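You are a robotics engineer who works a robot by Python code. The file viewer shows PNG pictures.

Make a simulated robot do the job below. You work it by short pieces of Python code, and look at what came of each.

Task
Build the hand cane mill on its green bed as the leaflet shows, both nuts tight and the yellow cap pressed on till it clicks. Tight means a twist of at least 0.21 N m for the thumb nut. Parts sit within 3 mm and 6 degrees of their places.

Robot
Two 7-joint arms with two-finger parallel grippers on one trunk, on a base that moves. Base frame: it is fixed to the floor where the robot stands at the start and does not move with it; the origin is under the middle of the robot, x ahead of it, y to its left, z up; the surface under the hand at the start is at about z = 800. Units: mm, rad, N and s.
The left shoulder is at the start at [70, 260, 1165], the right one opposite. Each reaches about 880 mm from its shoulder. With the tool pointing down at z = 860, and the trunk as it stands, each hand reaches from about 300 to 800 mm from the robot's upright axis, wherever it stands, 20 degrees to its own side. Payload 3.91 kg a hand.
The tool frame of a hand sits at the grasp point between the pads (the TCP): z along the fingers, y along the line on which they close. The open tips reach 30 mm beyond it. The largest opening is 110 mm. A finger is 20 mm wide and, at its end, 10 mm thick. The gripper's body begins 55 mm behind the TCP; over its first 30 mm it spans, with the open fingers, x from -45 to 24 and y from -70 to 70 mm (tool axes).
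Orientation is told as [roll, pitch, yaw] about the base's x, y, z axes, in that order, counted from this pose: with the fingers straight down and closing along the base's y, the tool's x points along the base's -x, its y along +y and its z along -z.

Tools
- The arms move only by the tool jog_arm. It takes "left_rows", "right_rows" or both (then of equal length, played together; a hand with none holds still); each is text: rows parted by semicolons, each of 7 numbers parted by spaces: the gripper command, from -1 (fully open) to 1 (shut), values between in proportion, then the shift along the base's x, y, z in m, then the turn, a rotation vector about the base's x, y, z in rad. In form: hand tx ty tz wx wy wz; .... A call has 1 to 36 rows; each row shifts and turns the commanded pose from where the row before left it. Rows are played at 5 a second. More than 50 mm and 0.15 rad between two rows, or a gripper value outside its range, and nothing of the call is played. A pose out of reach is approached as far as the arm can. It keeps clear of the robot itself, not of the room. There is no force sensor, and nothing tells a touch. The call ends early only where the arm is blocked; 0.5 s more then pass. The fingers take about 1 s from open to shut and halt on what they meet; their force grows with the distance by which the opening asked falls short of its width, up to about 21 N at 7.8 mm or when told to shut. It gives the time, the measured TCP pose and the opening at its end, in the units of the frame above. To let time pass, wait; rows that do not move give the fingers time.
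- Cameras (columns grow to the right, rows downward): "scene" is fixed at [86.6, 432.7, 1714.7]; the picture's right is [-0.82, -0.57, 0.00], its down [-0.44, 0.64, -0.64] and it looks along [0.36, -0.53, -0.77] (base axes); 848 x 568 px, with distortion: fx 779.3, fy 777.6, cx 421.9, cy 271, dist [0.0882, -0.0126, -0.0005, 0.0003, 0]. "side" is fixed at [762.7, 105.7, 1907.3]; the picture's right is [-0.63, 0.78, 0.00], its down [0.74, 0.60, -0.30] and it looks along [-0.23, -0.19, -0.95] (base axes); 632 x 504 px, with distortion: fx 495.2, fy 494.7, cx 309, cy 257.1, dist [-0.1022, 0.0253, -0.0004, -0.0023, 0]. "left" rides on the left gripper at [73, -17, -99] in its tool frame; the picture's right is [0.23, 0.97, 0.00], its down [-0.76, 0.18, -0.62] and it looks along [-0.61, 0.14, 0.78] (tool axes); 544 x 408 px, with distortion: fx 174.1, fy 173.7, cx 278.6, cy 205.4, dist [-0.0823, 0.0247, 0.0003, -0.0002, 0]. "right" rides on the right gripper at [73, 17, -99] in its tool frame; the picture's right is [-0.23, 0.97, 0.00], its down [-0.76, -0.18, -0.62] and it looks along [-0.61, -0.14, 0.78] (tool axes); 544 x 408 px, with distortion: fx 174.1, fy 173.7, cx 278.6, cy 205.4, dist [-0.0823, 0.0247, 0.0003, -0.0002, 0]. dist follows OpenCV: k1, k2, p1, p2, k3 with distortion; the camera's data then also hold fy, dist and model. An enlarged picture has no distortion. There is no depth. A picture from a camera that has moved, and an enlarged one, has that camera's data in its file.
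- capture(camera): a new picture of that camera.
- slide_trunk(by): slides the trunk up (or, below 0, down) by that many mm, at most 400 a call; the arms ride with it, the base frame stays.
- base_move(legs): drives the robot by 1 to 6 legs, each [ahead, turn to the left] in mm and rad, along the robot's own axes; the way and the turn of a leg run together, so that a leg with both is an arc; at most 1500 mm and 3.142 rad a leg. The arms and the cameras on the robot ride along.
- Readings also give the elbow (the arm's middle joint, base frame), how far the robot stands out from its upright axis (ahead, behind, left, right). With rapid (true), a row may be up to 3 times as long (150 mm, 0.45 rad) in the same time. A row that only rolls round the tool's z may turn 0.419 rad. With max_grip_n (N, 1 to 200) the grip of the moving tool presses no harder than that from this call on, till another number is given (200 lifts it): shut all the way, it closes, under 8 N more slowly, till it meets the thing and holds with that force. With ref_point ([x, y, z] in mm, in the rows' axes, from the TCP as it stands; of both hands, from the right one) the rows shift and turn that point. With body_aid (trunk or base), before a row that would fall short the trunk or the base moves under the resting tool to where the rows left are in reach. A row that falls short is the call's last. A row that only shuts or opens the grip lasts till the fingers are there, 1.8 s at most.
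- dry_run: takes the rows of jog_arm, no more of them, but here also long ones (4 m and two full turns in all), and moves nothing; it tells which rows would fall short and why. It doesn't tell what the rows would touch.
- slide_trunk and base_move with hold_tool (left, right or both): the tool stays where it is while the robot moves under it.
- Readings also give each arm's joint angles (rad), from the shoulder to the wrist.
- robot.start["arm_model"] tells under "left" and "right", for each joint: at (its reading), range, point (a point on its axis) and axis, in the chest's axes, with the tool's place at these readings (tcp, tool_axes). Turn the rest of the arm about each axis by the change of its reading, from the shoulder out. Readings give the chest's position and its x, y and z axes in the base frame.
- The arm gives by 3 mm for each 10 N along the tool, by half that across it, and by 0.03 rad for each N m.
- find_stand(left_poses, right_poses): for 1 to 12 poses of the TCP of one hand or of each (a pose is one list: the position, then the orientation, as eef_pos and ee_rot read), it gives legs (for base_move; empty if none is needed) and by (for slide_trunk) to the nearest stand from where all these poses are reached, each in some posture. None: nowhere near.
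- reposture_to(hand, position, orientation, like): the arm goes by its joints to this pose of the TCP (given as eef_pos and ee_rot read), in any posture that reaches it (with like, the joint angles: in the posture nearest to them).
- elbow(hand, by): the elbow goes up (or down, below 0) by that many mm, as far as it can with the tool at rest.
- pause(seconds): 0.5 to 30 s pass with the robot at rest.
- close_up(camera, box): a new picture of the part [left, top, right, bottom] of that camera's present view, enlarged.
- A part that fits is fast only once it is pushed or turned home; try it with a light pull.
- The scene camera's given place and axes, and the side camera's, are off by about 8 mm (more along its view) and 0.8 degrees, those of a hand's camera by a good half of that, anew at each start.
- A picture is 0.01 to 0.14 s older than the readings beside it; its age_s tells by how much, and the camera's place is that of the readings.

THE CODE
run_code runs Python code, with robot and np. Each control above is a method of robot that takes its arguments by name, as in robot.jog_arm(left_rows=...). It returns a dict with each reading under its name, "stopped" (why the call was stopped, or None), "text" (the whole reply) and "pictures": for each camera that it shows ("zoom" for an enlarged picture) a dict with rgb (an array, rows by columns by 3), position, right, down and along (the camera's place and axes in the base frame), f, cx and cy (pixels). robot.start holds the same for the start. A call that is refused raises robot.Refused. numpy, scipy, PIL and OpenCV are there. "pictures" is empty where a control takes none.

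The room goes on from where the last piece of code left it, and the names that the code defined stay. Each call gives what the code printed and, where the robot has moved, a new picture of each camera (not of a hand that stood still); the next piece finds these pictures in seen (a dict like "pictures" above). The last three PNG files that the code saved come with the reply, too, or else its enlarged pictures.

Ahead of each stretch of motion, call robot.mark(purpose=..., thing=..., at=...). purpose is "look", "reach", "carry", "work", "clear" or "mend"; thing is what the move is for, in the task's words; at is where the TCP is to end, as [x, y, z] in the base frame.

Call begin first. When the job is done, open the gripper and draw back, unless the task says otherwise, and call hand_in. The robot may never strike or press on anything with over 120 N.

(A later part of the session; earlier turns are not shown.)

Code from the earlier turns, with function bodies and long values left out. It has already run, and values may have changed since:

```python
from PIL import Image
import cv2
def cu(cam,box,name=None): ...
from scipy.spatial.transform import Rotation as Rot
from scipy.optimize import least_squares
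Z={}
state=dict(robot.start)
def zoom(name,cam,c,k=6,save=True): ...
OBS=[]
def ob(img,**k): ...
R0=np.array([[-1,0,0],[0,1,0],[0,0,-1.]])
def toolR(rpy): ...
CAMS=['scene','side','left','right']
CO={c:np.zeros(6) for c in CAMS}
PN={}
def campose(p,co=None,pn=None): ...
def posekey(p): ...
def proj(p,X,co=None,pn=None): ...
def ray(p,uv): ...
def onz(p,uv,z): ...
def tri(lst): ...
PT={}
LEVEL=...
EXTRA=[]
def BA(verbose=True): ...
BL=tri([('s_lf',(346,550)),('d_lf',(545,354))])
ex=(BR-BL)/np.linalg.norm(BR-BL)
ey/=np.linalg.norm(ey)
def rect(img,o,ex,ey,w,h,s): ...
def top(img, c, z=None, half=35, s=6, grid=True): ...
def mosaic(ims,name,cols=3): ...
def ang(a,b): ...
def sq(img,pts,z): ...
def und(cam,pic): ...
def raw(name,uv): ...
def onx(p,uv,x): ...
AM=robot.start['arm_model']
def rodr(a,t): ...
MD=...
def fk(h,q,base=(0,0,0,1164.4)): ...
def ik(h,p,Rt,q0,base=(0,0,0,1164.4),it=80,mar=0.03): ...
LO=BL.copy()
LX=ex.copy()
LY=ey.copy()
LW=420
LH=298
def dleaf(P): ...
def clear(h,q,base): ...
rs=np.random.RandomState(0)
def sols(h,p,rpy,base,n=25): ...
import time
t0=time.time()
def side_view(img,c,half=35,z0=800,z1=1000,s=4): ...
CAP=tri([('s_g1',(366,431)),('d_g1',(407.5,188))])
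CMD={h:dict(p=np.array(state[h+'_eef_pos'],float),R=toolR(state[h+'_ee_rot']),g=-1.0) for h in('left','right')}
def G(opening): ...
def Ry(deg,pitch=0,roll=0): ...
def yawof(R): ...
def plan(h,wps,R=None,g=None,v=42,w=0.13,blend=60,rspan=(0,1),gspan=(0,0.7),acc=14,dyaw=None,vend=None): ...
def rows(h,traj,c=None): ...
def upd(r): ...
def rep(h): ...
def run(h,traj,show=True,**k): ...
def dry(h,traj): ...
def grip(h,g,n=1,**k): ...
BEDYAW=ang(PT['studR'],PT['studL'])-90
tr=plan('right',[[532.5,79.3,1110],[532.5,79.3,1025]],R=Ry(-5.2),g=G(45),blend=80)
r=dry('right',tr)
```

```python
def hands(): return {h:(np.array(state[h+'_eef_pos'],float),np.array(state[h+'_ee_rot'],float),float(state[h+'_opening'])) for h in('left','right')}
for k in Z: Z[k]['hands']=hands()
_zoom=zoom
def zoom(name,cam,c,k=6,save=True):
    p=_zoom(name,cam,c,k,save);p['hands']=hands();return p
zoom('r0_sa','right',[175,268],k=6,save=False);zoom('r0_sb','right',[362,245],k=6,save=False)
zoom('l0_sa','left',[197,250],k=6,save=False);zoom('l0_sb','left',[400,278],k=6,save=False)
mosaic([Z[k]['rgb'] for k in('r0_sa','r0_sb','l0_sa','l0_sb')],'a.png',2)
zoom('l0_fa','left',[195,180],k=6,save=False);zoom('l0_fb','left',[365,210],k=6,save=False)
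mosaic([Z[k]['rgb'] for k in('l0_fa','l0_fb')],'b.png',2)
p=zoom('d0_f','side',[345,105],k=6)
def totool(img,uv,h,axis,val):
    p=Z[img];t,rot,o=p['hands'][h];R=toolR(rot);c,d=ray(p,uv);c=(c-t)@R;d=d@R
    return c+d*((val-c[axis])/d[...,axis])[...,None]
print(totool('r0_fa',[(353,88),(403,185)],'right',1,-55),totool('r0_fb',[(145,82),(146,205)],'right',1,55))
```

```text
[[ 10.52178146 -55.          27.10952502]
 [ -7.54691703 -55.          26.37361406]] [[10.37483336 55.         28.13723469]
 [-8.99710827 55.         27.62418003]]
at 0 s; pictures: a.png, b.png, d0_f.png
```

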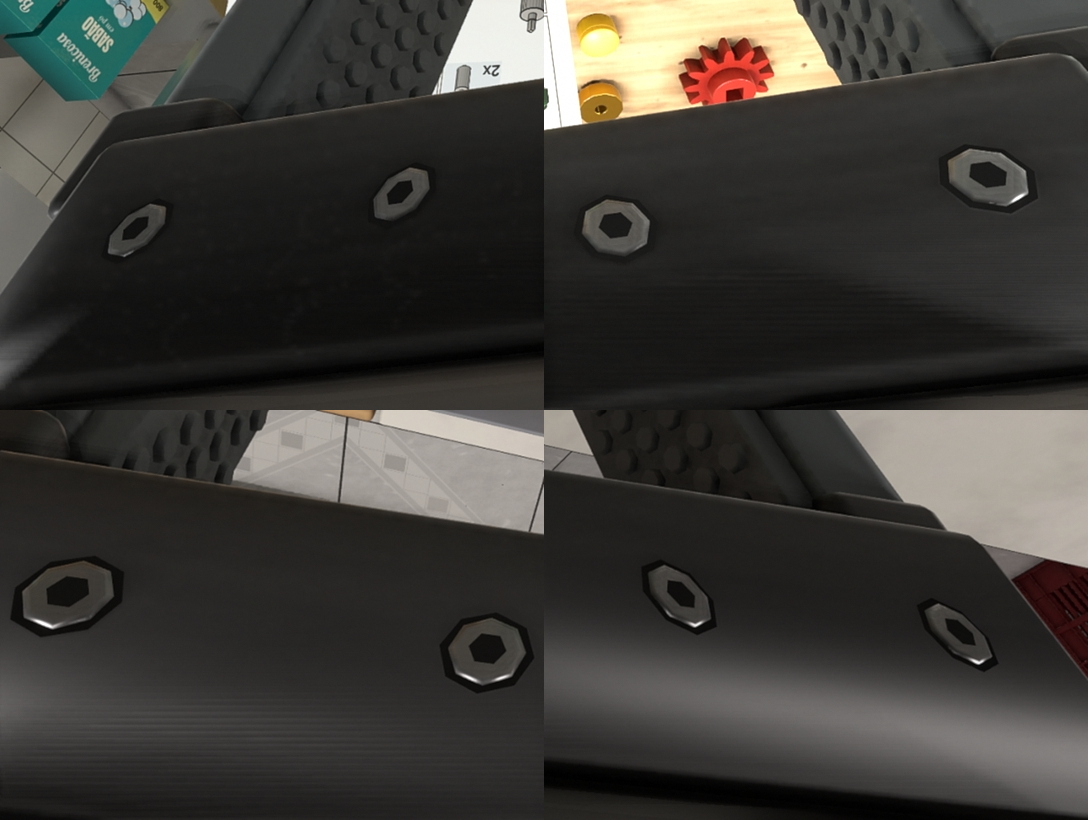

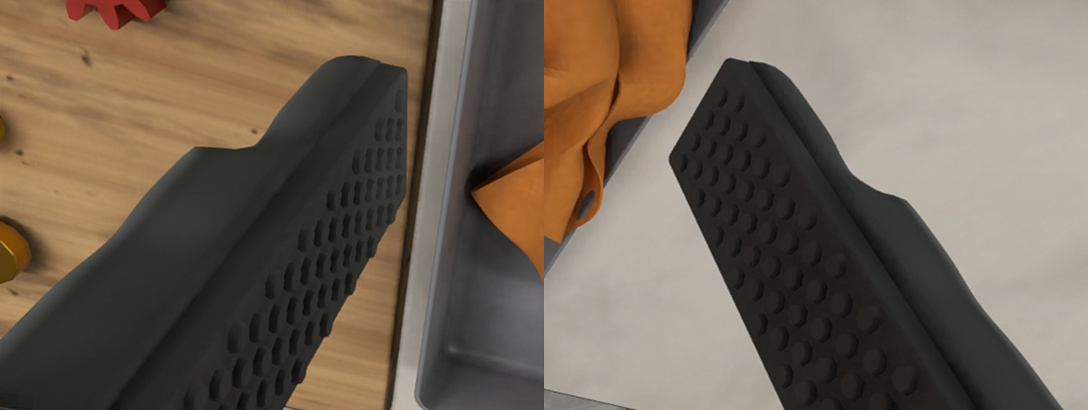

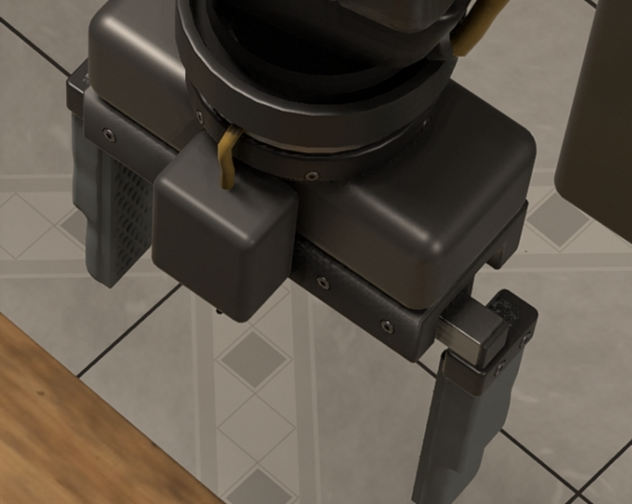

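```python
TOB=[]
def tob(img,h,lst):
    TOB[:]=[t for t in TOB if not(t[0]==img and t[1]==h)]
    for kind,sx,sy,uv in lst: TOB.append((img,h,kind,sx,sy,np.array(uv,float)))
# shape: rx+, rx-, y1, y2, rz, fx, fy, fz, tx, ty, tz
SH0=np.array([24,24,20,45,-62,5.5,15,-45,9,0,29.]);SHS=np.array([3,6,10,10,10,3,10,15,1,0.5,1.]);SH=SH0.copy()
def tpt(sh,kind,sx,sy,op):
    if kind in('r1','r2'): return np.array([sh[0] if sx>0 else -sh[1],sy*sh[2 if kind=='r1' else 3],sh[4]])
    if kind=='f': return np.array([sx*sh[5],sy*(sh[6]+op/2),sh[7]])
    if kind=='t': return np.array([sx*sh[8],sy*(sh[9]+op/2),sh[10]])
tob('r0_sa','right',[('r2',1,-1,(137,230)),('r1',1,-1,(401,194))]);tob('r0_sb','right',[('r1',1,1,(72,226)),('r2',1,1,(443,174))])
tob('l0_sa','left',[('r2',1,-1,(67,181)),('r1',1,-1,(487,238))]);tob('l0_sb','left',[('r1',1,1,(136,185)),('r2',1,1,(416,221))])
tob('s0_f','right',[('r2',1,1,(573,117)),('r1',1,1,(628.5,60)),('f',-1,1,(361,196)),('f',1,1,(411,217))])
tob('d0_f','right',[('r2',-1,-1,(109.5,135)),('r1',-1,1,(323,283)),('r2',-1,1,(387.5,326.5)),('f',-1,1,(499.5,371)),('f',1,1,(524,339))])
tob('r0_fa','right',[('t',1,-1,(353,88)),('t',-1,-1,(403,185))]);tob('r0_fb','right',[('t',1,1,(145,82)),('t',-1,1,(146,205))])
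tob('l0_fa','left',[('t',1,-1,(406,68)),('t',-1,-1,(405,197))]);tob('l0_fb','left',[('t',1,1,(184,58)),('t',-1,1,(124,160))])
def hkey(h,p):
    t,rot,o=p['hands'][h];return (h,)+tuple(np.round(t,1))+tuple(np.round(rot,3))
from scipy.sparse import lil_matrix
PSIG=np.array([.35,.35,.35,.002,.002,.002])
def BA(verbose=True,show=None):
    global SH
    vk=lambda i: posekey(Z[i]) if 'tcp' in Z[i] else Z[i]['cam']
    views={}
    for o in OBS: views.setdefault(o[1],set()).add(vk(o[0]))
    names=sorted(n for n,v in views.items() if len(v)>=2)
    oo=[o for o in OBS if o[1] in names]
    keys=sorted({posekey(Z[o[0]]) for o in oo+TOB if 'tcp' in Z[o[0]]}|{hkey(t[1],Z[t[0]]) for t in TOB})
    X0=[PT[n] if n in PT else tri([(o[0],o[2]) for o in oo if o[1]==n]) for n in names]
    x0=np.concatenate([CO[c] for c in CAMS]+[SH]+[PN.get(k,np.zeros(6)) for k in keys]+X0)
    nk=35+6*len(keys)
    imgs=sorted({o[0] for o in oo})
    idx={i:[names.index(o[1]) for o in oo if o[0]==i] for i in imgs}
    uvs={i:np.array([o[2] for o in oo if o[0]==i]) for i in imgs}
    tg={}
    for t in TOB: tg.setdefault((t[0],t[1]),[]).append(t)
    pk={i:(posekey(Z[i]) if 'tcp' in Z[i] else None) for i in set(imgs)|{t[0] for t in TOB}}
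    hk={k:hkey(k[1],Z[k[0]]) for k in tg}; hR={k:toolR(Z[k[0]]['hands'][k[1]][1]) for k in tg}
    def f(x,ret=False):
        co={c:x[6*i:6*i+6] for i,c in enumerate(CAMS)};sh=x[24:35]
        pn={k:x[35+6*i:41+6*i] for i,k in enumerate(keys)}
        X=x[nk:].reshape(-1,3); r=[];rr=[]
        for i in imgs:
            p=Z[i]; e=proj(p,X[idx[i]],co[p['cam']],pn.get(pk[i]))-uvs[i]
            r.append(e.ravel()/0.8)
            if ret: rr+=[(i,names[j],ee) for j,ee in zip(idx[i],e)]
        for (i,h),ts in tg.items():
            p=Z[i];t0,rot,op=p['hands'][h];n=pn[hk[(i,h)]];R=Rot.from_rotvec(n[3:]).as_matrix()@hR[(i,h)]
            Q=np.array([tpt(sh,t[2],t[3],t[4],op) for t in ts])@R.T+t0+n[:3]
            e=proj(p,Q,co[p['cam']],pn.get(pk[i]))-np.array([t[5] for t in ts])
            r.append((e/np.array([[2.5 if t[2]=='t' else (2 if 'tcp' in p else 1)] for t in ts])).ravel())
            if ret: rr+=[(i,t[2:5],ee) for t,ee in zip(ts,e)]
        for c in CAMS:
            s=1 if c in('scene','side') else 0.55
            r.append(co[c]/(s*np.array([5,5,8,.009,.009,.009])))
        r.append((sh-SH0)/SHS)
        for k in keys: r.append(pn[k]/PSIG)
        P=dict(zip(names,X))
        for g in LEVEL:
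            z=np.array([P[n][2] for n in g if n in P])
            if len(z)>1: r.append((z-z.mean())/0.2)
        for e in EXTRA: r.append(np.atleast_1d(e(P,co,pn)))
        if ret: return co,sh,pn,P,rr
        return np.concatenate(r)
    x=x0.copy()
    for it in range(5):
        r0=f(x);J=np.empty((len(r0),len(x)))
        for j in range(len(x)):
            d=1e-5;xx=x.copy();xx[j]+=d;J[:,j]=(f(xx)-r0)/d
        for _ in range(8):
            if _==0: dx=np.zeros(len(x))
            w=1/np.sqrt(1+((r0+J@dx)/2)**2);H=J.T@(J*w[:,None]);dx=-np.linalg.solve(H,J.T@(w*r0))
        x+=dx
        if np.abs(dx).max()<0.3: break
    co,sh,pn,P,rr=f(x,True);SH=sh.copy()
    CO.update({k:v.copy() for k,v in co.items()});PN.update({k:v.copy() for k,v in pn.items()});PT.update({k:v.copy() for k,v in P.items()})
    sd=np.sqrt(np.diag(np.linalg.inv(H)))[nk:].reshape(-1,3)
    if verbose:
        for c in CAMS: print(c,CO[c][:3].round(1),np.degrees(CO[c][3:]).round(2))
        print('shape',SH.round(1))
        for k in keys[-0:]: print('pn',k[0],np.array(k[1:4]),PN[k][:3].round(2),np.degrees(PN[k][3:]).round(2))
    for n,d in zip(names,sd):
        if (show is None and verbose) or (show and n in show): print(n,P[n].round(1),d.round(1))
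    for i,n,e in rr:
        if np.linalg.norm(e)>(3 if isinstance(n,str) else 4): print('res',i,n,e.round(1))
    print('rms',np.sqrt(np.mean(f(x)**2)))
t0=time.time();BA();print(time.time()-t0)
```

```text
scene [ -2.2  -1.8 -10.8] [ 0.   -0.48 -0.73]
side [ 4.1 -4.4  4.1] [-0.01  0.39 -0.09]
left [-3.6  0.2  2.7] [ 0.12 -0.   -0.12]
right [ 1.8 -1.2 -3.1] [ 0.22  0.24 -0.1 ]
shape [ 23.6  23.2  25.1  45.8 -64.9   5.5  16.  -49.2   9.7   0.9  29.1]
pn left [ 567.2  281.9 1118.4] [-0.09 -0.03 -0.09] [ 0.01  0.04 -0.12]
pn right [ 358.8 -141.5 1203.2] [0.11 0.02 0.08] [-0.02  0.02  0.01]
GA [ 777.7 -156.7  827.4] [1.1 0.8 1.5]
GB [823.   44.  827.4] [1.1 0.7 1.5]
GC [668.7  27.2 827.5] [0.9 0.6 1.5]
K [ 385.8 -495.6  820.2] [1.  1.3 1.6]
Kh [ 239.3 -482.8  887.2] [0.9 1.2 1.5]
N1 [471.1   9.8 817.9] [0.7 0.6 1.5]
N2 [827.9 -45.2 818. ] [1.2 0.8 1.5]
P1 [ 779.2 -251.8  814.2] [1.2 1.1 1.9]
P2 [ 772.6 -322.   814.3] [1.2 1.2 2. ]
R1 [531.5  79.2 984.1] [0.5 0.5 1.2]
R1b [530.9  79.5 912.9] [0.6 0.5 1.3]
R2 [441.7  87.5 952.6] [0.6 0.5 1.3]
R3 [352.5  95.6 952.7] [0.5 0.5 1.3]
boltL [371.7 -24.1 810.6] [0.7 0.6 1.5]
boltR [ 342.8 -345.4  810.6] [0.9 1.1 1.6]
cBL [419.9 -40.4 825.8] [0.7 0.6 1.5]
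cBR [ 393.3 -337.5  825.8] [0.9 1.  1.5]
cFL [321.2 -31.9 825.7] [0.7 0.6 1.5]
cFR [ 294.4 -328.5  825.7] [0.8 1.  1.5]
hL [ 362.  -131.3  825.8] [0.7 0.7 1.5]
hM [ 357.3 -184.9  825.8] [0.7 0.7 1.5]
hR [ 352.4 -238.4  825.8] [0.8 0.8 1.5]
lfB [696.3 -95.6 804.2] [1.2 1.1 2. ]
sp1 [815.3 -74.8 801.9] [1.2 0.8 1.6]
sp3 [722.2  12.  801.9] [1.  0.7 1.5]
sp4 [740.7  79.8 801.9] [1.  0.7 1.5]
spL [ 284.8 -163.6  825.2] [0.7 0.8 1.6]
spR [ 281.9 -192.2  825. ] [0.7 0.8 1.6]
studL [368.7 -61.2 948.9] [0.5 0.5 1.3]
studR [ 346.2 -309.   949. ] [0.7 0.8 1.3]
rms 0.532106907316167
1.5238642692565918
at 0 s; pictures: none, as the robot has not moved
```

```python
robot.mark(purpose='reach',thing='tall middle roller',at=[531.3,79.3,962])
tr=plan('right',[[531.3,79.3,1110],[531.3,79.3,1028]],R=Ry(-5.2),g=G(45),blend=80,rspan=(0,0.7))
r=run('right',tr);print(r['text'])
```

```text
right t 3.0 pos [533.7, 78.7, 1028.4] rpy [-0.11 -0.06 -5.27] open 44.7 err [ 2.4 -0.6  0.4] [-0.12 -0.05 -0.07] q [2.168, -0.314, -2.19, 1.239, -0.948, 0.787, -2.995] elb [370.6, -119.2, 1347.5] chest [0.8, -0.0, 1164.4]
clock: 3.0
left_eef_pos: [567.3, 282.1, 1118.2]
left_ee_rot: [0.0, 0.0, 0.001]
left_opening: 110.0
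left_joint angles: [2.251, 0.456, -2.105, 1.456, -1.459, 0.618, 2.438]
left_elbow: [353.5, 403.8, 1375.1]
right_eef_pos: [533.7, 78.7, 1028.4]
right_ee_rot: [-0.002, -0.001, -0.092]
right_opening: 44.7
right_joint angles: [2.168, -0.314, -2.19, 1.239, -0.948, 0.787, -2.995]
right_elbow: [370.6, -119.2, 1347.5]
right joints allow a turn about the tool's z of: [6.283, 0.0]
trunk travel left (down, up): [-675.0, 265.0]
robot x, y, heading: [-0.6, -1.9, -0.001]
stands out: [621.0, 284.0, 486.0, 332.0]
chest position: [0.8, -0.0, 1164.4]
chest axes: [[1.0, 0.0, -0.0001], [0.0, 1.0, -0.0002], [0.0001, 0.0002, 1.0]]
at 3 s; pictures: scene, right, side
```

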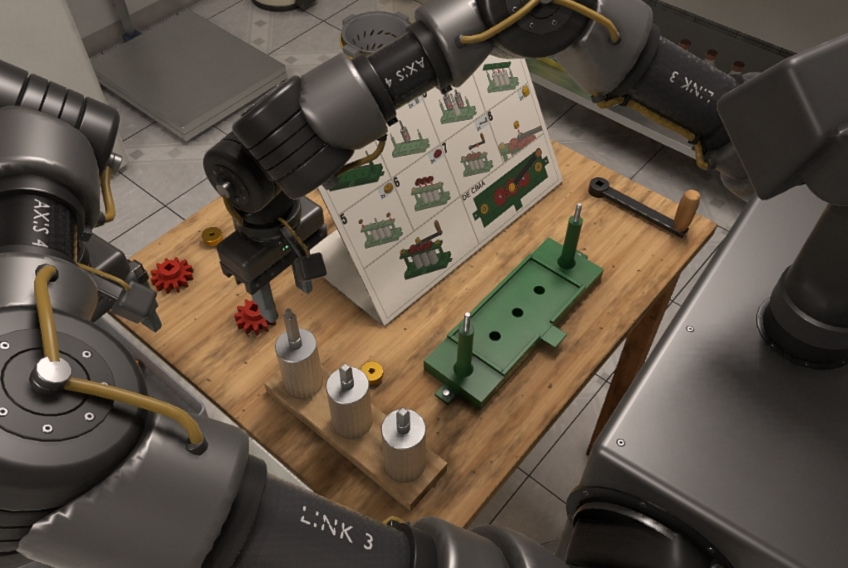

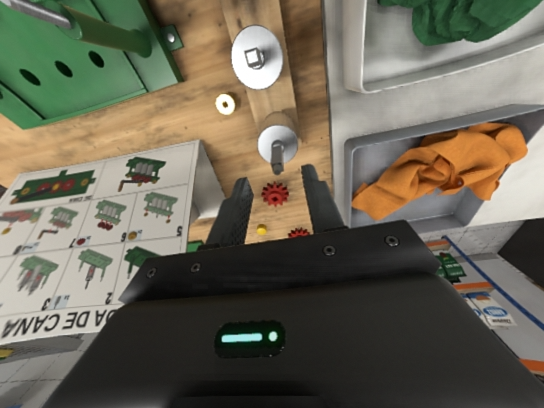

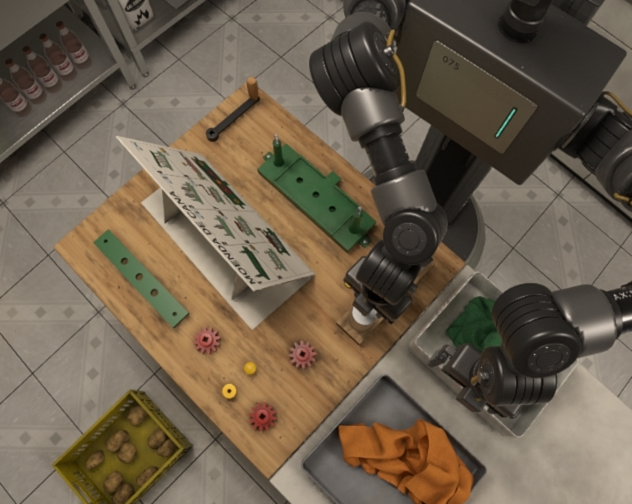

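```python
def at(name,cam,X,k=6,save=False):
    # zoom centred on world point X
    pic=robot.capture(camera=cam)['pictures'][cam];p=dict(pic);p['cam']=cam
    if cam in('left','right'): p['tcp']=np.array(state[cam+'_eef_pos']);p['rot']=np.array(state[cam+'_ee_rot'])
    c,R=campose(p);K=np.array([[p['f'],0,p['cx']],[0,p['fy'],p['cy']],[0,0,1]])
    uv=cv2.projectPoints(((np.array(X,float)-c)@R).reshape(1,3),np.zeros(3),np.zeros(3),K,p['dist'])[0].ravel()
    return zoom(name,cam,uv,k,save)
def tw(h,q):
    return np.array(state[h+'_eef_pos'])+toolR(state[h+'_ee_rot'])@np.array(q,float)
def ann(img,names=(),extra=(),scale=1):
    im=Z[img]['rgb'].copy()
    if scale!=1: im=cv2.resize(im,None,fx=scale,fy=scale,interpolation=cv2.INTER_CUBIC)
    for X in [PT[n] for n in names]+list(extra):
        u,v=(proj(img,X)+0.5)*scale-0.5
        if 0<=u<im.shape[1] and 0<=v<im.shape[0]: cv2.circle(im,(int(round(u*16)),int(round(v*16))),24,(255,0,255),-1,cv2.LINE_AA,4)
    return im
def sv(im,name): Image.fromarray(im).save(name)
at('r1_a','right',tw('right',[0,0,45]),k=5);at('r1_b','right',PT['R2']+[10,-35,-40],k=5);at('r1_c','right',PT['hL'],k=4);at('r1_d','right',(PT['GC']+PT['N2'])/2,k=6)
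mosaic([Z[k]['rgb'] for k in('r1_a','r1_b','r1_c','r1_d')],'a.png',2)
at('s1_f','scene',tw('right',[0,0,-20]),save=True);at('d1_f','side',tw('right',[0,0,-20]),save=True)
for i,ns in(('r1_a',['R1','R1b','GC']),('r1_b',['R2','N1']),('r1_c',['hL','hM','hR','studL','cBL']),('r1_d',['GC','GB','sp3','sp4'])): print(i,{n:proj(i,PT[n]).round(1) for n in ns})
```

```text
r1_a {'R1': array([271.9, 199.4]), 'R1b': array([274.4,  64.1]), 'GC': array([262.2, 329. ])}
r1_b {'R2': array([379.7,  76. ]), 'N1': array([260.8, 309. ])}
r1_c {'hL': array([258.6, 202.2]), 'hM': array([138.2, 246.6]), 'hR': array([ 25.4, 288. ]), 'studL': array([-13.1,  37. ]), 'cBL': array([582.3, 296.2])}
r1_d {'GC': array([293.5,  42.9]), 'GB': array([441. , 296.5]), 'sp3': array([301.7, 113.7]), 'sp4': array([471.4, 107.1])}
at 3 s; pictures: a.png, s1_f.png, d1_f.png
```

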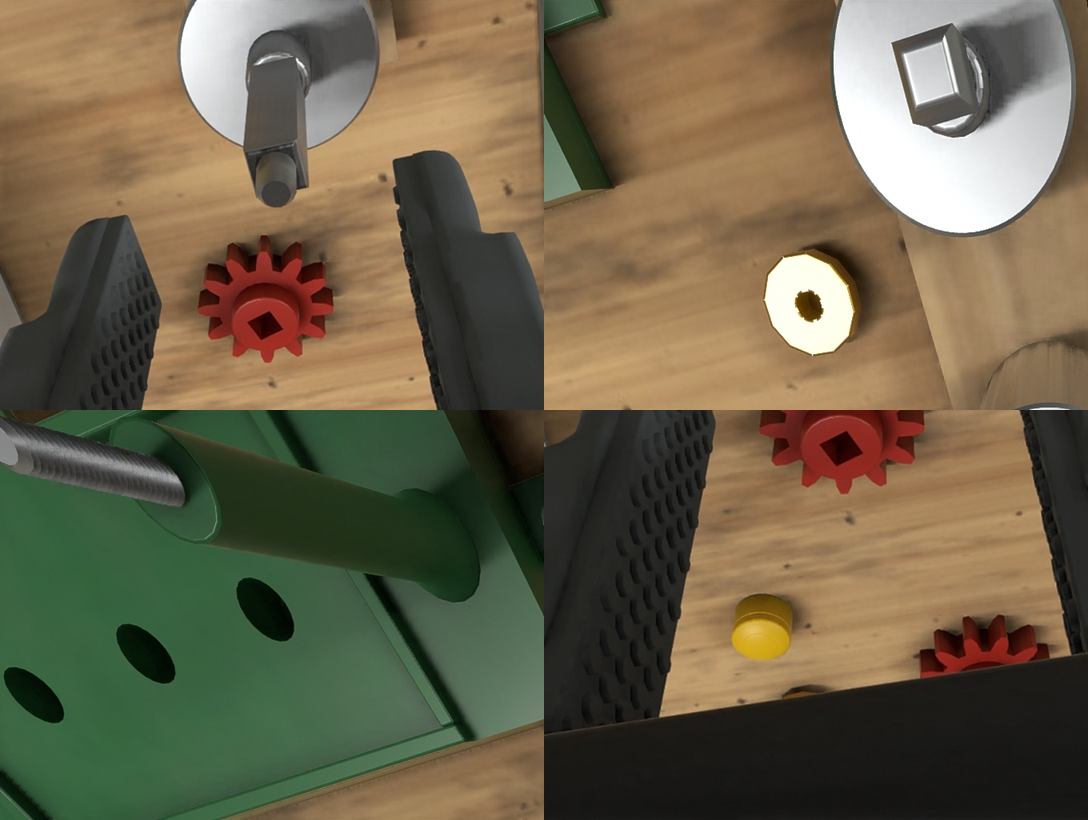

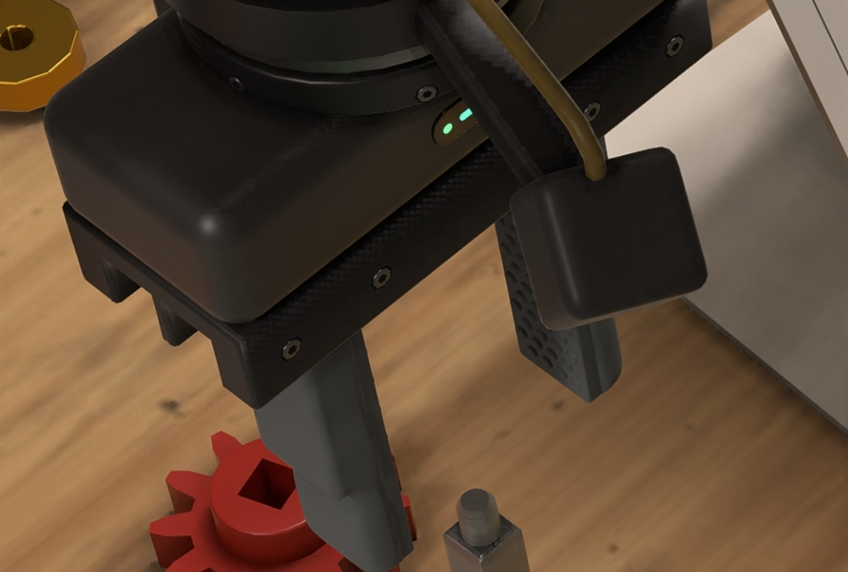

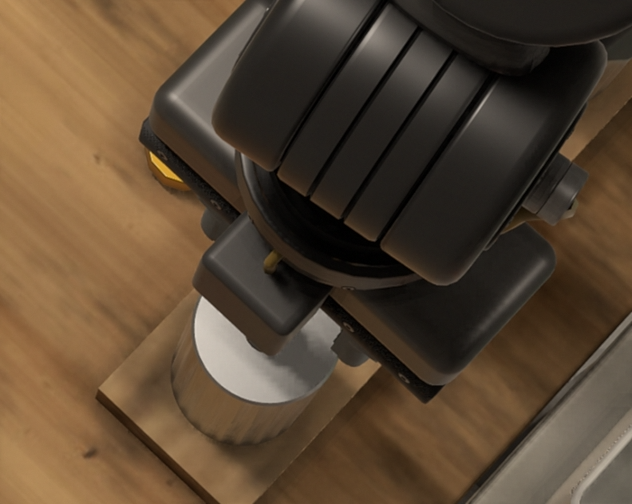

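```python
ob('r1_a',R1=(276,193.3),GC=(266,324.5))
ob('r1_b',R2=(926.5-544,71.5),N1=(808.5-544,305.5),cBL=(581-544,188))
ob('r1_c',hL=(265.3,609-410),hM=(145.7,653.7-410),hR=(34,694.5-410))
ob('r1_d',GC=(840.5-544,447-410),sp3=(849.5-544,519-410),sp4=(1019.5-544,514-410),CAP=(761.5-544,640-410))
ob('s_g1',CAP=(366,431));ob('d_g1',CAP=(407.5,188))
ob('s1_f',R1=(475.5,500))
tob('s1_f','right',[('r2',1,1,(291,349)),('r1',1,1,(381,278)),('r1',1,-1,(592,111)),('r2',1,-1,(674,46))])
tob('d1_f','right',[('r2',-1,1,(403,378)),('r1',-1,1,(347,327)),('r1',-1,-1,(216,206))])
OBS[:]=[o for o in OBS if o[:2]!=('r1_b','cBL')]
BA()
```

```text
scene [ -2.9  -1.4 -12.6] [-0.01 -0.47 -0.72]
side [ 6.7 -4.9  2. ] [-0.11  0.18 -0.08]
left [-3.7 -0.4  3.4] [-0.05  0.04 -0.14]
right [ 2.  -1.7 -2.3] [ 0.04  0.16 -0.15]
shape [ 23.5  22.8  25.1  45.8 -64.3   5.6  16.4 -48.9   9.7   0.6  29.1]
pn left [ 567.2  281.9 1118.4] [ 0.01  0.08 -0.19] [ 0.07  0.05 -0.13]
pn right [ 358.8 -141.5 1203.2] [0.22 0.12 0.26] [0.01 0.18 0.03]
pn right [ 533.7   78.7 1028.4] [-0.2  -0.23 -0.08] [-0.19 -0.26  0.01]
CAP [765.  -42.4 818.4] [0.8 0.5 1.3]
GA [ 780.2 -157.6  824.6] [0.8 0.6 1.2]
GB [825.7  44.1 824.7] [0.8 0.6 1.2]
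GC [670.7  27.1 824.7] [0.6 0.4 1.2]
K [ 386.8 -498.6  816.5] [0.9 1.  1.4]
Kh [ 239.6 -485.5  884.1] [0.8 1.  1.3]
N1 [472.3   9.6 815. ] [0.5 0.4 1.2]
N2 [830.7 -45.5 815.1] [0.9 0.6 1.2]
P1 [ 782.  -253.4  810.9] [0.9 0.9 1.6]
P2 [ 775.4 -324.1  810.7] [0.9 1.  1.6]
R1 [532.4  79.5 982.6] [0.4 0.3 1.1]
R1b [532.1  79.8 911. ] [0.5 0.4 1.1]
R2 [442.2  87.6 950.8] [0.4 0.3 1.1]
R3 [353.2  95.9 950.7] [0.4 0.4 1.1]
boltL [372.6 -24.5 807.3] [0.6 0.5 1.2]
boltR [ 343.7 -347.4  807.3] [0.8 0.8 1.3]
cBL [421.  -40.9 822.4] [0.6 0.4 1.2]
cBR [ 394.3 -339.5  822.4] [0.7 0.7 1.2]
cFL [321.8 -32.4 822.4] [0.6 0.5 1.2]
cFR [ 295.  -330.4  822.3] [0.7 0.7 1.2]
hL [ 362.9 -132.2  822.4] [0.6 0.5 1.2]
hM [ 358.2 -186.1  822.4] [0.6 0.6 1.2]
hR [ 353.3 -239.8  822.3] [0.7 0.6 1.2]
lfB [698.5 -96.2 801.2] [1.  1.  1.7]
sp1 [817.9 -75.3 799.1] [0.8 0.6 1.2]
sp3 [724.4  11.9 799.2] [0.7 0.5 1.2]
sp4 [743.1  80.  799.2] [0.7 0.5 1.2]
spL [ 285.3 -164.7  821.8] [0.6 0.6 1.3]
spR [ 282.4 -193.5  821.6] [0.7 0.6 1.3]
studL [369.4 -61.5 946.8] [0.4 0.4 1.1]
studR [ 346.9 -310.3  946.8] [0.6 0.6 1.1]
res r1_a R1 [1.  4.6]
rms 0.8065611095266665
at 3 s; pictures: none, as the robot has not moved
```

```python
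def cur(h): return np.array(state[h+'_eef_pos'],float)
def curR(h): return toolR(state[h+'_ee_rot'])
def sync(h):
    # take the measured pose as the bookkeeping origin of the next rows
    CMD[h]['p']=cur(h);CMD[h]['R']=curR(h)
sync('right')
tr=plan('right',[[532.3,79.6,960.5]],R=Ry(-5.2),g=G(30),v=25,acc=10)
for yw in (9.8,-80.2):
    c=dict(CMD['right']);t2=[(0,np.array([532,79,1130.]),Ry(-5.2)),(0,np.array([358,-186,1130.]),Ry(yw)),(0,np.array([358,-186,964.]),Ry(yw))]
    dry('right',t2)
r=run('right',tr)
at('r2_a','right',tw('right',[0,0,10]),k=4,save=True);p=at('s2_a','scene',tw('right',[0,0,30]),save=True)
```

```text
3 right hand would fall short: row 1, 2 (row 1: the arm would meet the robot's body; short by 55.0 mm and 0.0 rad; another posture of the arm reaches the last pose; with body_aid the robot looks for a place from which the rows are in reach)
3 right hand would fall short: row 1 (row 1: the arm would meet the robot's body; short by 55.0 mm and 0.0 rad; another posture of the arm reaches the last pose; with body_aid the robot looks for a place from which the rows are in reach)
right t 4.4 pos [531.6, 80.4, 962.7] rpy [-0.17  0.06 -5.27] open 30.6 err [-0.7  0.8  2.2] [-0.17  0.07 -0.07] q [2.047, -0.325, -2.22, 1.265, -0.901, 0.66, -2.955] elb [391.4, -118.8, 1308.0] chest [1.0, -0.0, 1164.4]
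at 4 s; pictures: scene, right, side, r2_a.png, s2_a.png
```

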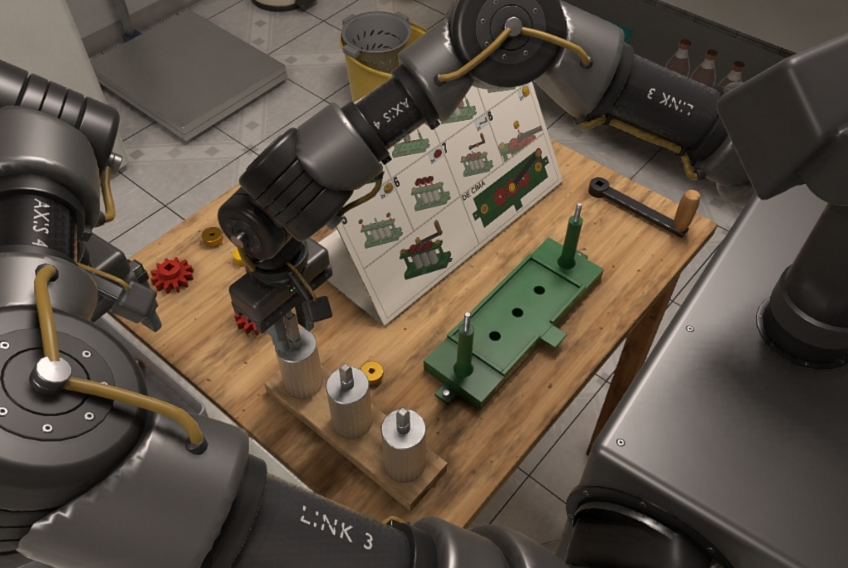

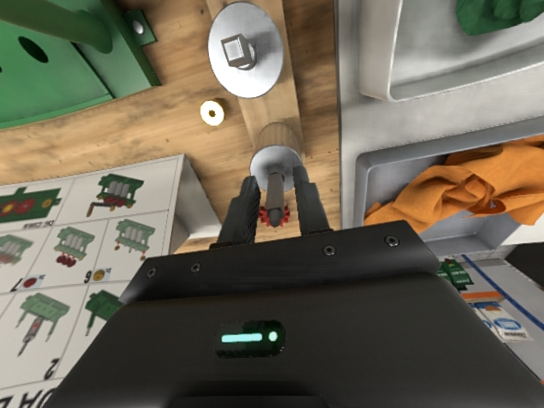

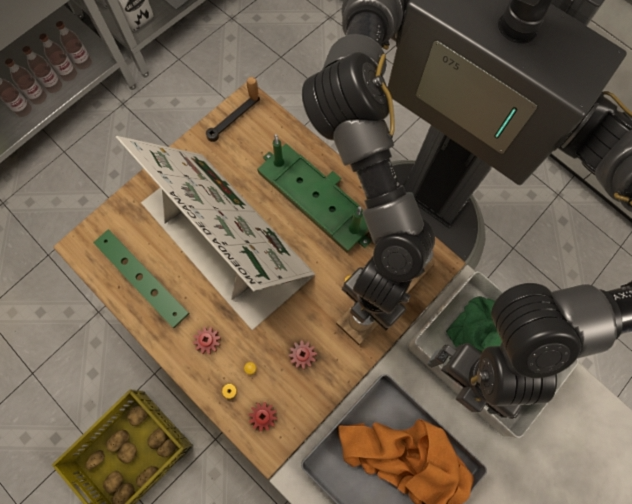

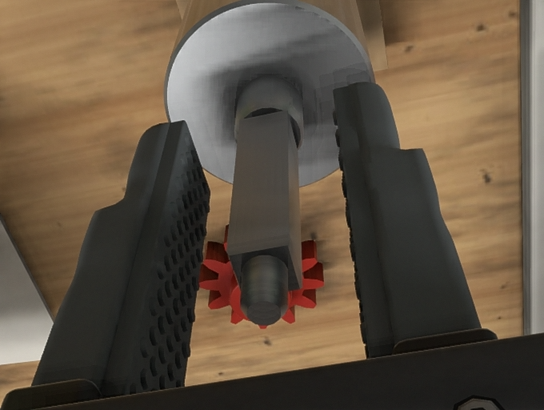

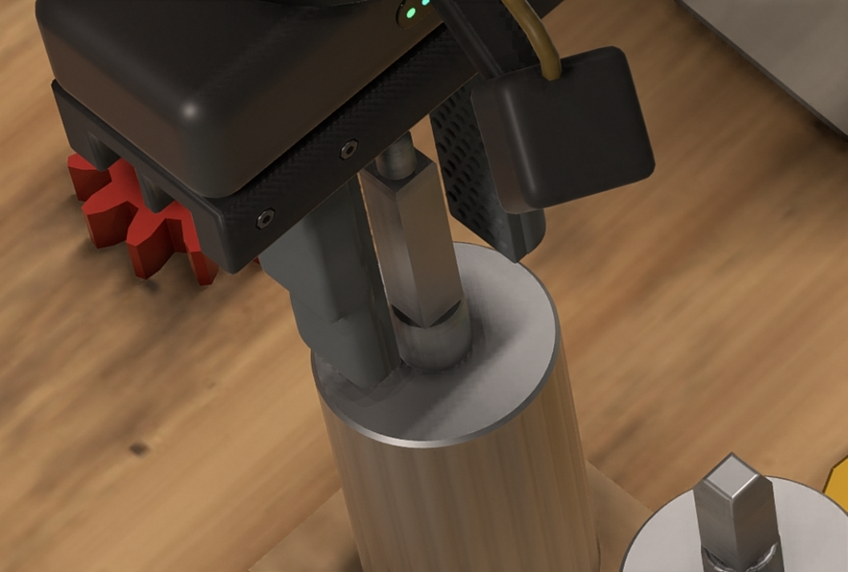

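```python
sync('right')
r=run('right',[(G(18),np.array([532.2,79.7,961.5]),Ry(-5.2))],show=False)
r=grip('right',1.0)
at('r3_a','right',tw('right',[0,0,25]),k=5,save=True);p=at('s3_a','scene',tw('right',[0,0,60]),save=True)
sync('right')
for yw in (9.8,-80.2):
    tr=plan('right',[[532.2,79.7,1045],[460,-70,1075],[358.2,-186.1,1060],[358.2,-186.1,1000]],R=Ry(yw),v=30,acc=8,rspan=(0.2,0.9),blend=[45,60,40])
    dry('right',tr)
```

```text
right t 6.1 pos [532.6, 79.4, 960.0] rpy [ 0.17  0.11 -5.1 ] open 11.0 err [ 0.4 -0.3 -1.5] [0.18 0.1  0.1 ] q [2.042, -0.323, -2.222, 1.265, -0.897, 0.654, -2.957] elb [391.3, -116.9, 1309.5] chest [0.9, -0.1, 1164.4]
19 every row is in reach
19 every row is in reach
at 6 s; pictures: scene, right, side, r3_a.png, s3_a.png
```

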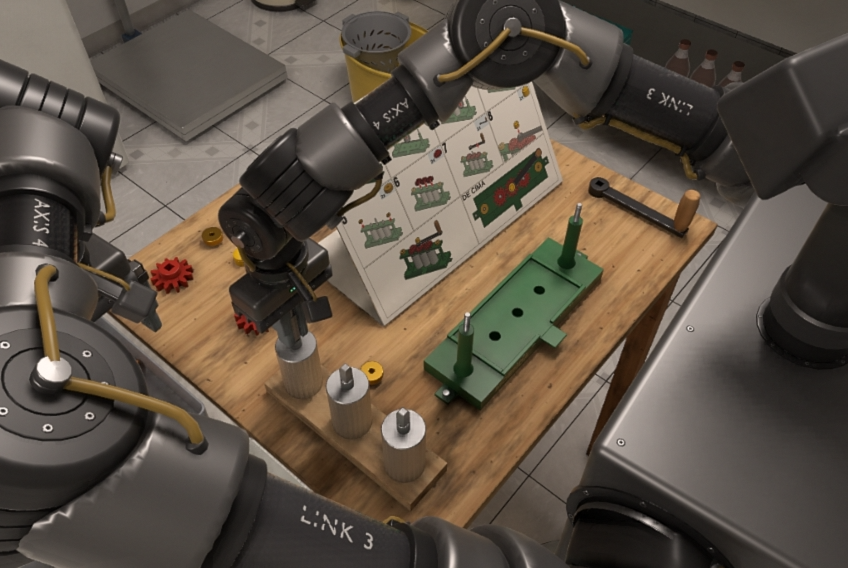

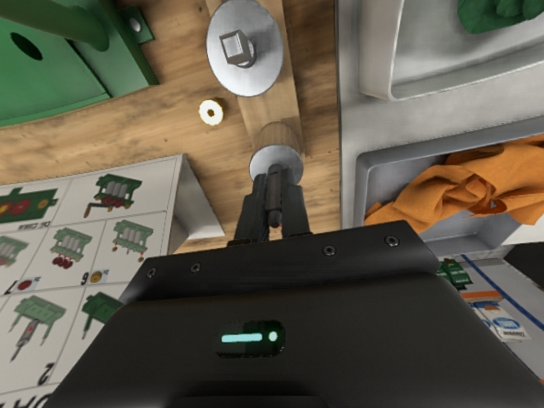

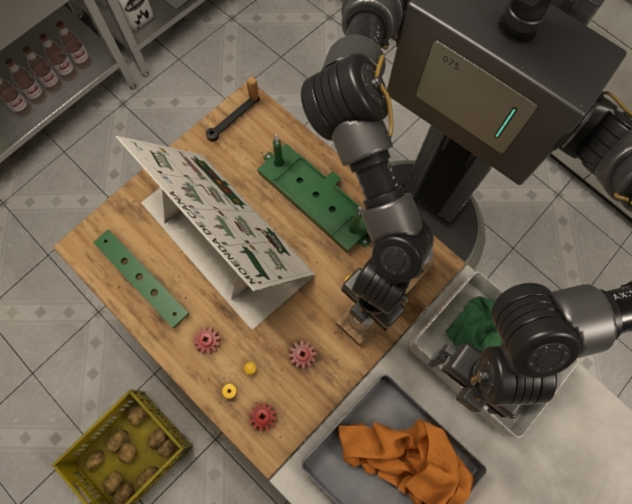

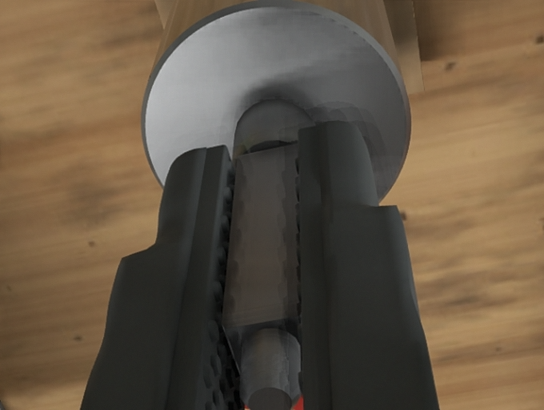

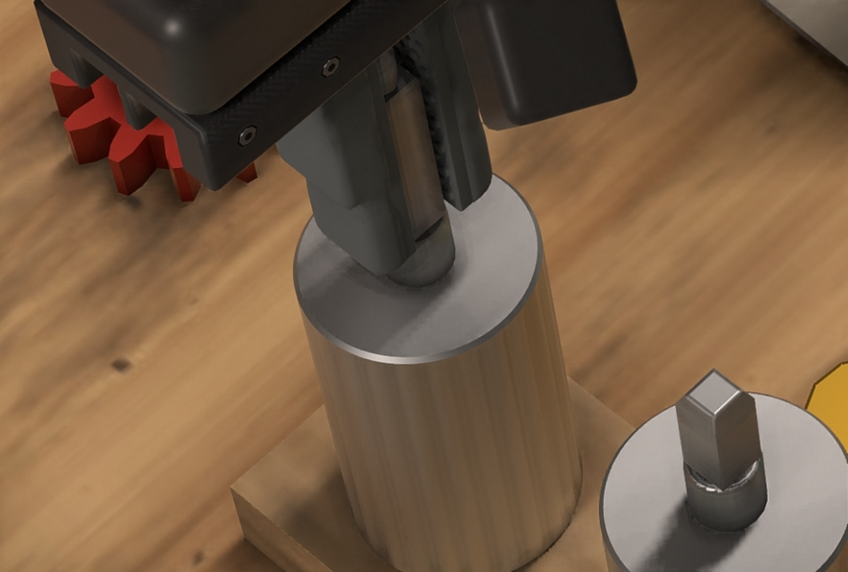

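```python
robot.mark(purpose='carry',thing='tall middle roller',at=[358.2,-186.1,963.5])
tr=plan('right',[[532.4,79.5,1045],[460,-70,1075],[358.2,-186.1,1060],[358.2,-186.1,990]],R=Ry(9.8),v=30,acc=7,rspan=(0.2,0.85),blend=[45,60,40])
r=run('right',tr)
at('r4_a','right',tw('right',[0,0,25]),k=5,save=True);p=at('s4_a','scene',tw('right',[0,0,95]),save=True);p=at('d4_a','side',tw('right',[0,0,95]),save=True)
```

```text
right t 10.6 pos [358.8, -188.0, 989.2] rpy [ 0.11 -0.17  9.91] open 11.0 err [ 0.6 -1.9 -0.8] [ 0.14 -0.15  0.11] q [2.288, 0.405, -2.173, 2.471, -0.901, 0.206, -2.948] elb [352.3, -385.5, 1385.2] chest [1.4, -1.2, 1167.5]
at 11 s; pictures: scene, right, side, r4_a.png, s4_a.png, d4_a.png
```

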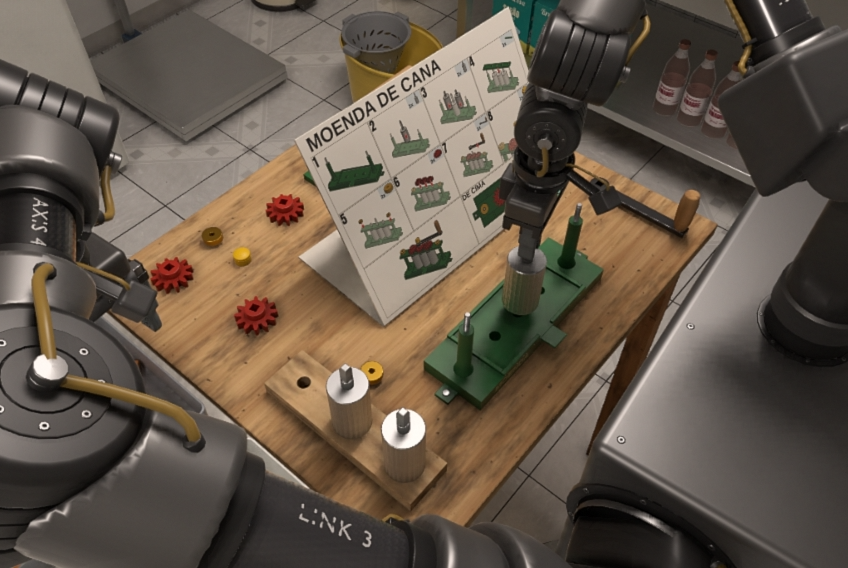

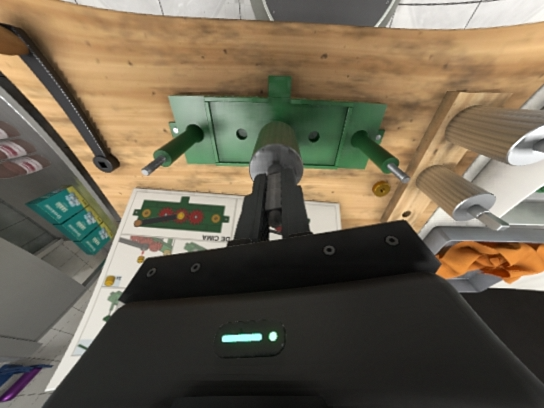

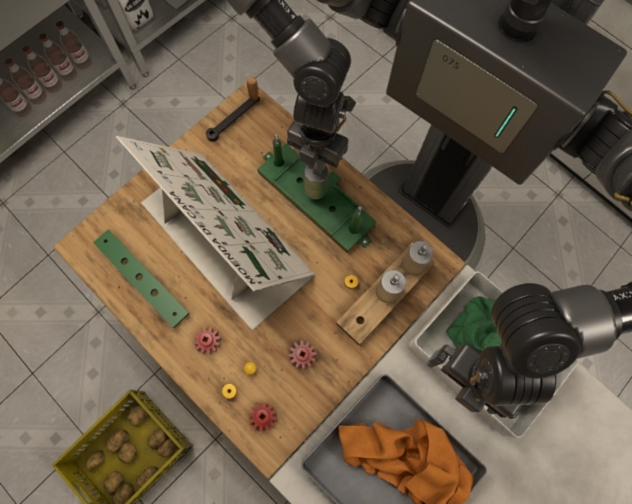

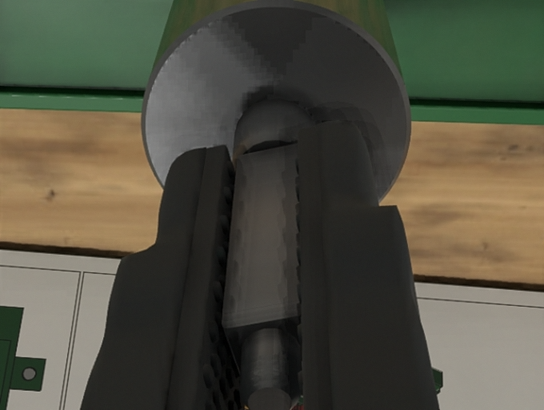

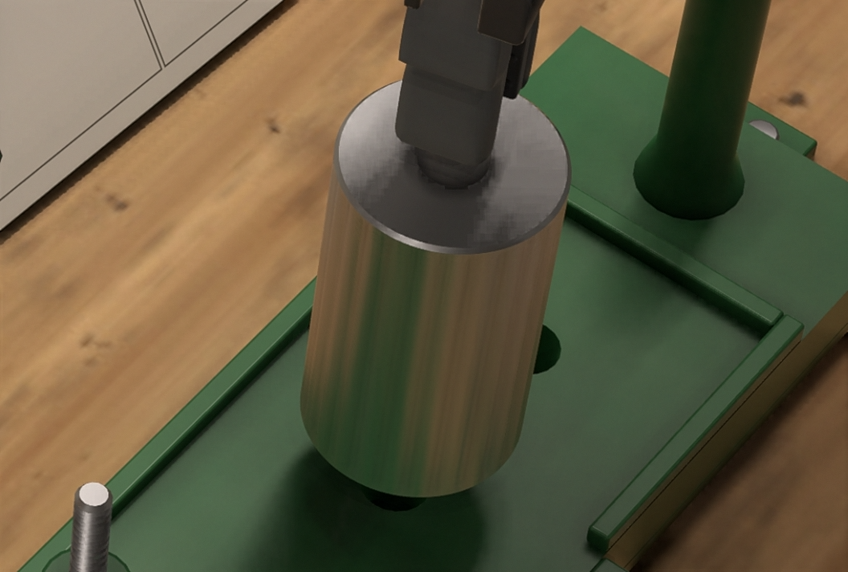

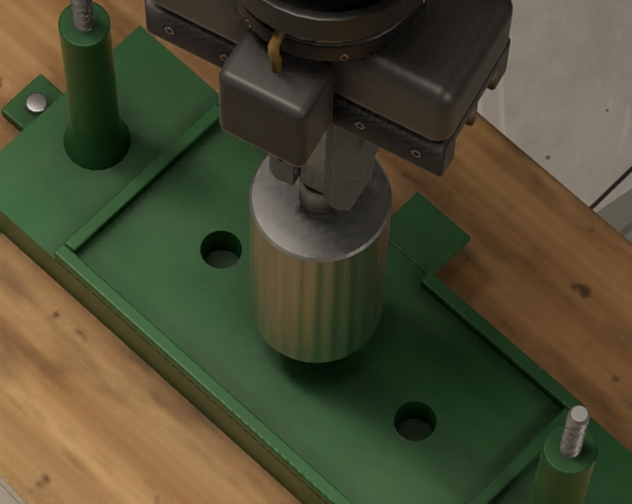

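```python
at('r4_b','right',PT['hR']+[0,-45,30],k=4);at('r4_c','right',PT['hL']+[0,45,30],k=4);at('r4_d','right',PT['hM']+[-20,0,20],k=5);at('r4_e','right',PT['K']+[0,0,0],k=6)
mosaic([Z[k]['rgb'] for k in('r4_b','r4_c','r4_d','r4_e')],'a.png',2)
for i,ns in(('r4_b',['hR','studR','cFR','cBR']),('r4_c',['hL','studL','cFL','cBL']),('r4_d',['spL','spR','hL','hR']),('r4_e',['K'])): print(i,{n:proj(i,PT[n]).round(1) for n in ns})
from scipy.ndimage import map_coordinates, gaussian_filter
def sm(img):
    p=Z[img]
    if 'sm' not in p: p['sm']=gaussian_filter(np.sqrt(p['rgb'].astype(float)*255),(1,1,0))
    return p['sm']
def circ(c,r,a0=0,a1=360,n=40,R=np.eye(3)):
    a=np.radians(np.linspace(a0,a1,n));return c+r*np.stack([np.cos(a),np.sin(a),0*a],-1)@R.T
def cylc(img,c0,c1,r,parts='tbs'):
    # outline of a cylinder from c0 (bottom) to c1 (top)
    cam,_=campose(Z[img]);ax=(c1-c0)/np.linalg.norm(c1-c0);d=cam-c0;d-=ax*(d@ax);D=np.linalg.norm(d);d/=D
    R=np.array([d,np.cross(ax,d),ax]).T;al=np.degrees(np.arccos(r/D));o=[]
    if 't' in parts: o.append(circ(c1,r,al+8,360-al-8,30,R))
    if 'b' in parts: o.append(circ(c0,r,-al+8,al-8,30,R))
    if 's' in parts:
        for s in(-1,1): o.append(np.linspace(circ(c0,r,s*al,s*al,1,R)[0],circ(c1,r,s*al,s*al,1,R)[0],20)[1:-1])
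    return o
def edgefit(model,x0,imgs,win=(8,4,2.5),prior=None,thr=2.0,draw=None,scale=1):
    x=np.array(x0,float);x00=x.copy()
    for w in win:
        data=[]
        for im in imgs:
            S=sm(im)
            for ci,C in enumerate(model(x,im)):
                U=proj(im,C);T=np.gradient(U,axis=0);N=np.stack([T[:,1],-T[:,0]],-1);N/=np.linalg.norm(N,axis=1)[:,None]
                s=np.arange(-w-0.5,w+0.51,0.25);Q=U[:,None]+s[None,:,None]*N[:,None]
                V=np.stack([map_coordinates(S[...,k],[Q[...,1],Q[...,0]],order=1,mode='nearest') for k in range(3)],-1)
                g=np.linalg.norm(V[:,4:]-V[:,:-4],axis=-1)/3**.5;j=g.argmax(1);gm=g.max(1)
                ok=(gm>thr)&(j>0)&(j<g.shape[1]-1)&(U[:,0]>3)&(U[:,1]>3)&(U[:,0]<S.shape[1]-4)&(U[:,1]<S.shape[0]-4)
                data.append((im,ci,ok,U+s[2:-2][j][:,None]*N,N))
        def f(x):
            M={im:model(x,im) for im in imgs}
            r=[np.sum((proj(im,M[im][ci])-E)*N,1)[ok] for im,ci,ok,E,N in data]
            if prior is not None: r.append((x-x00)/np.array(prior))
            return np.concatenate(r)
        s=least_squares(f,x,loss='cauchy',f_scale=0.7 if w<5 else 2);x=s.x
    if draw:
        out=[]
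        for im in imgs:
            I=cv2.resize(Z[im]['rgb'],None,fx=scale,fy=scale,interpolation=cv2.INTER_CUBIC)
            for C in model(x,im):
                for u in (proj(im,C)+.5)*scale-.5: cv2.circle(I,(int(u[0]*16),int(u[1]*16)),14,(255,0,255),-1,cv2.LINE_AA,4)
            out.append(I)
        mosaic(out,draw,2)
    print('fit',x.round(2),'n',len(s.fun),'med',np.median(abs(s.fun)).round(2))
    return x
def mrol(x,im): return cylc(im,np.array([x[0],x[1],x[4]-88]),np.array([x[2],x[3],x[4]]),x[5],'bs' if Z[im]['cam']!='scene' else 'tbs')
t=cur('right')
x=edgefit(mrol,[t[0],t[1],t[0],t[1],t[2]-50,26],['s4_a','d4_a'],draw='b.png')
```

```text
r4_b {'hR': array([422.9, 183.2]), 'studR': array([ 41.6, 324.9]), 'cFR': array([127.7,  20.7]), 'cBR': array([214.9, 294.1])}
r4_c {'hL': array([120.7, 196.9]), 'studL': array([483.3, 359.6]), 'cFL': array([412.5,  60.7]), 'cBL': array([315.2, 318.7])}
r4_d {'spL': array([343.5, -33.8]), 'spR': array([231.7, -40.4]), 'hL': array([448.3, 269.4]), 'hR': array([105.2, 257.2])}
r4_e {'K': array([266.1, 206. ])}
fit [ 357.78 -187.35  357.35 -187.44  938.63   25.94] n 136 med 0.24
at 11 s; pictures: a.png, b.png
```

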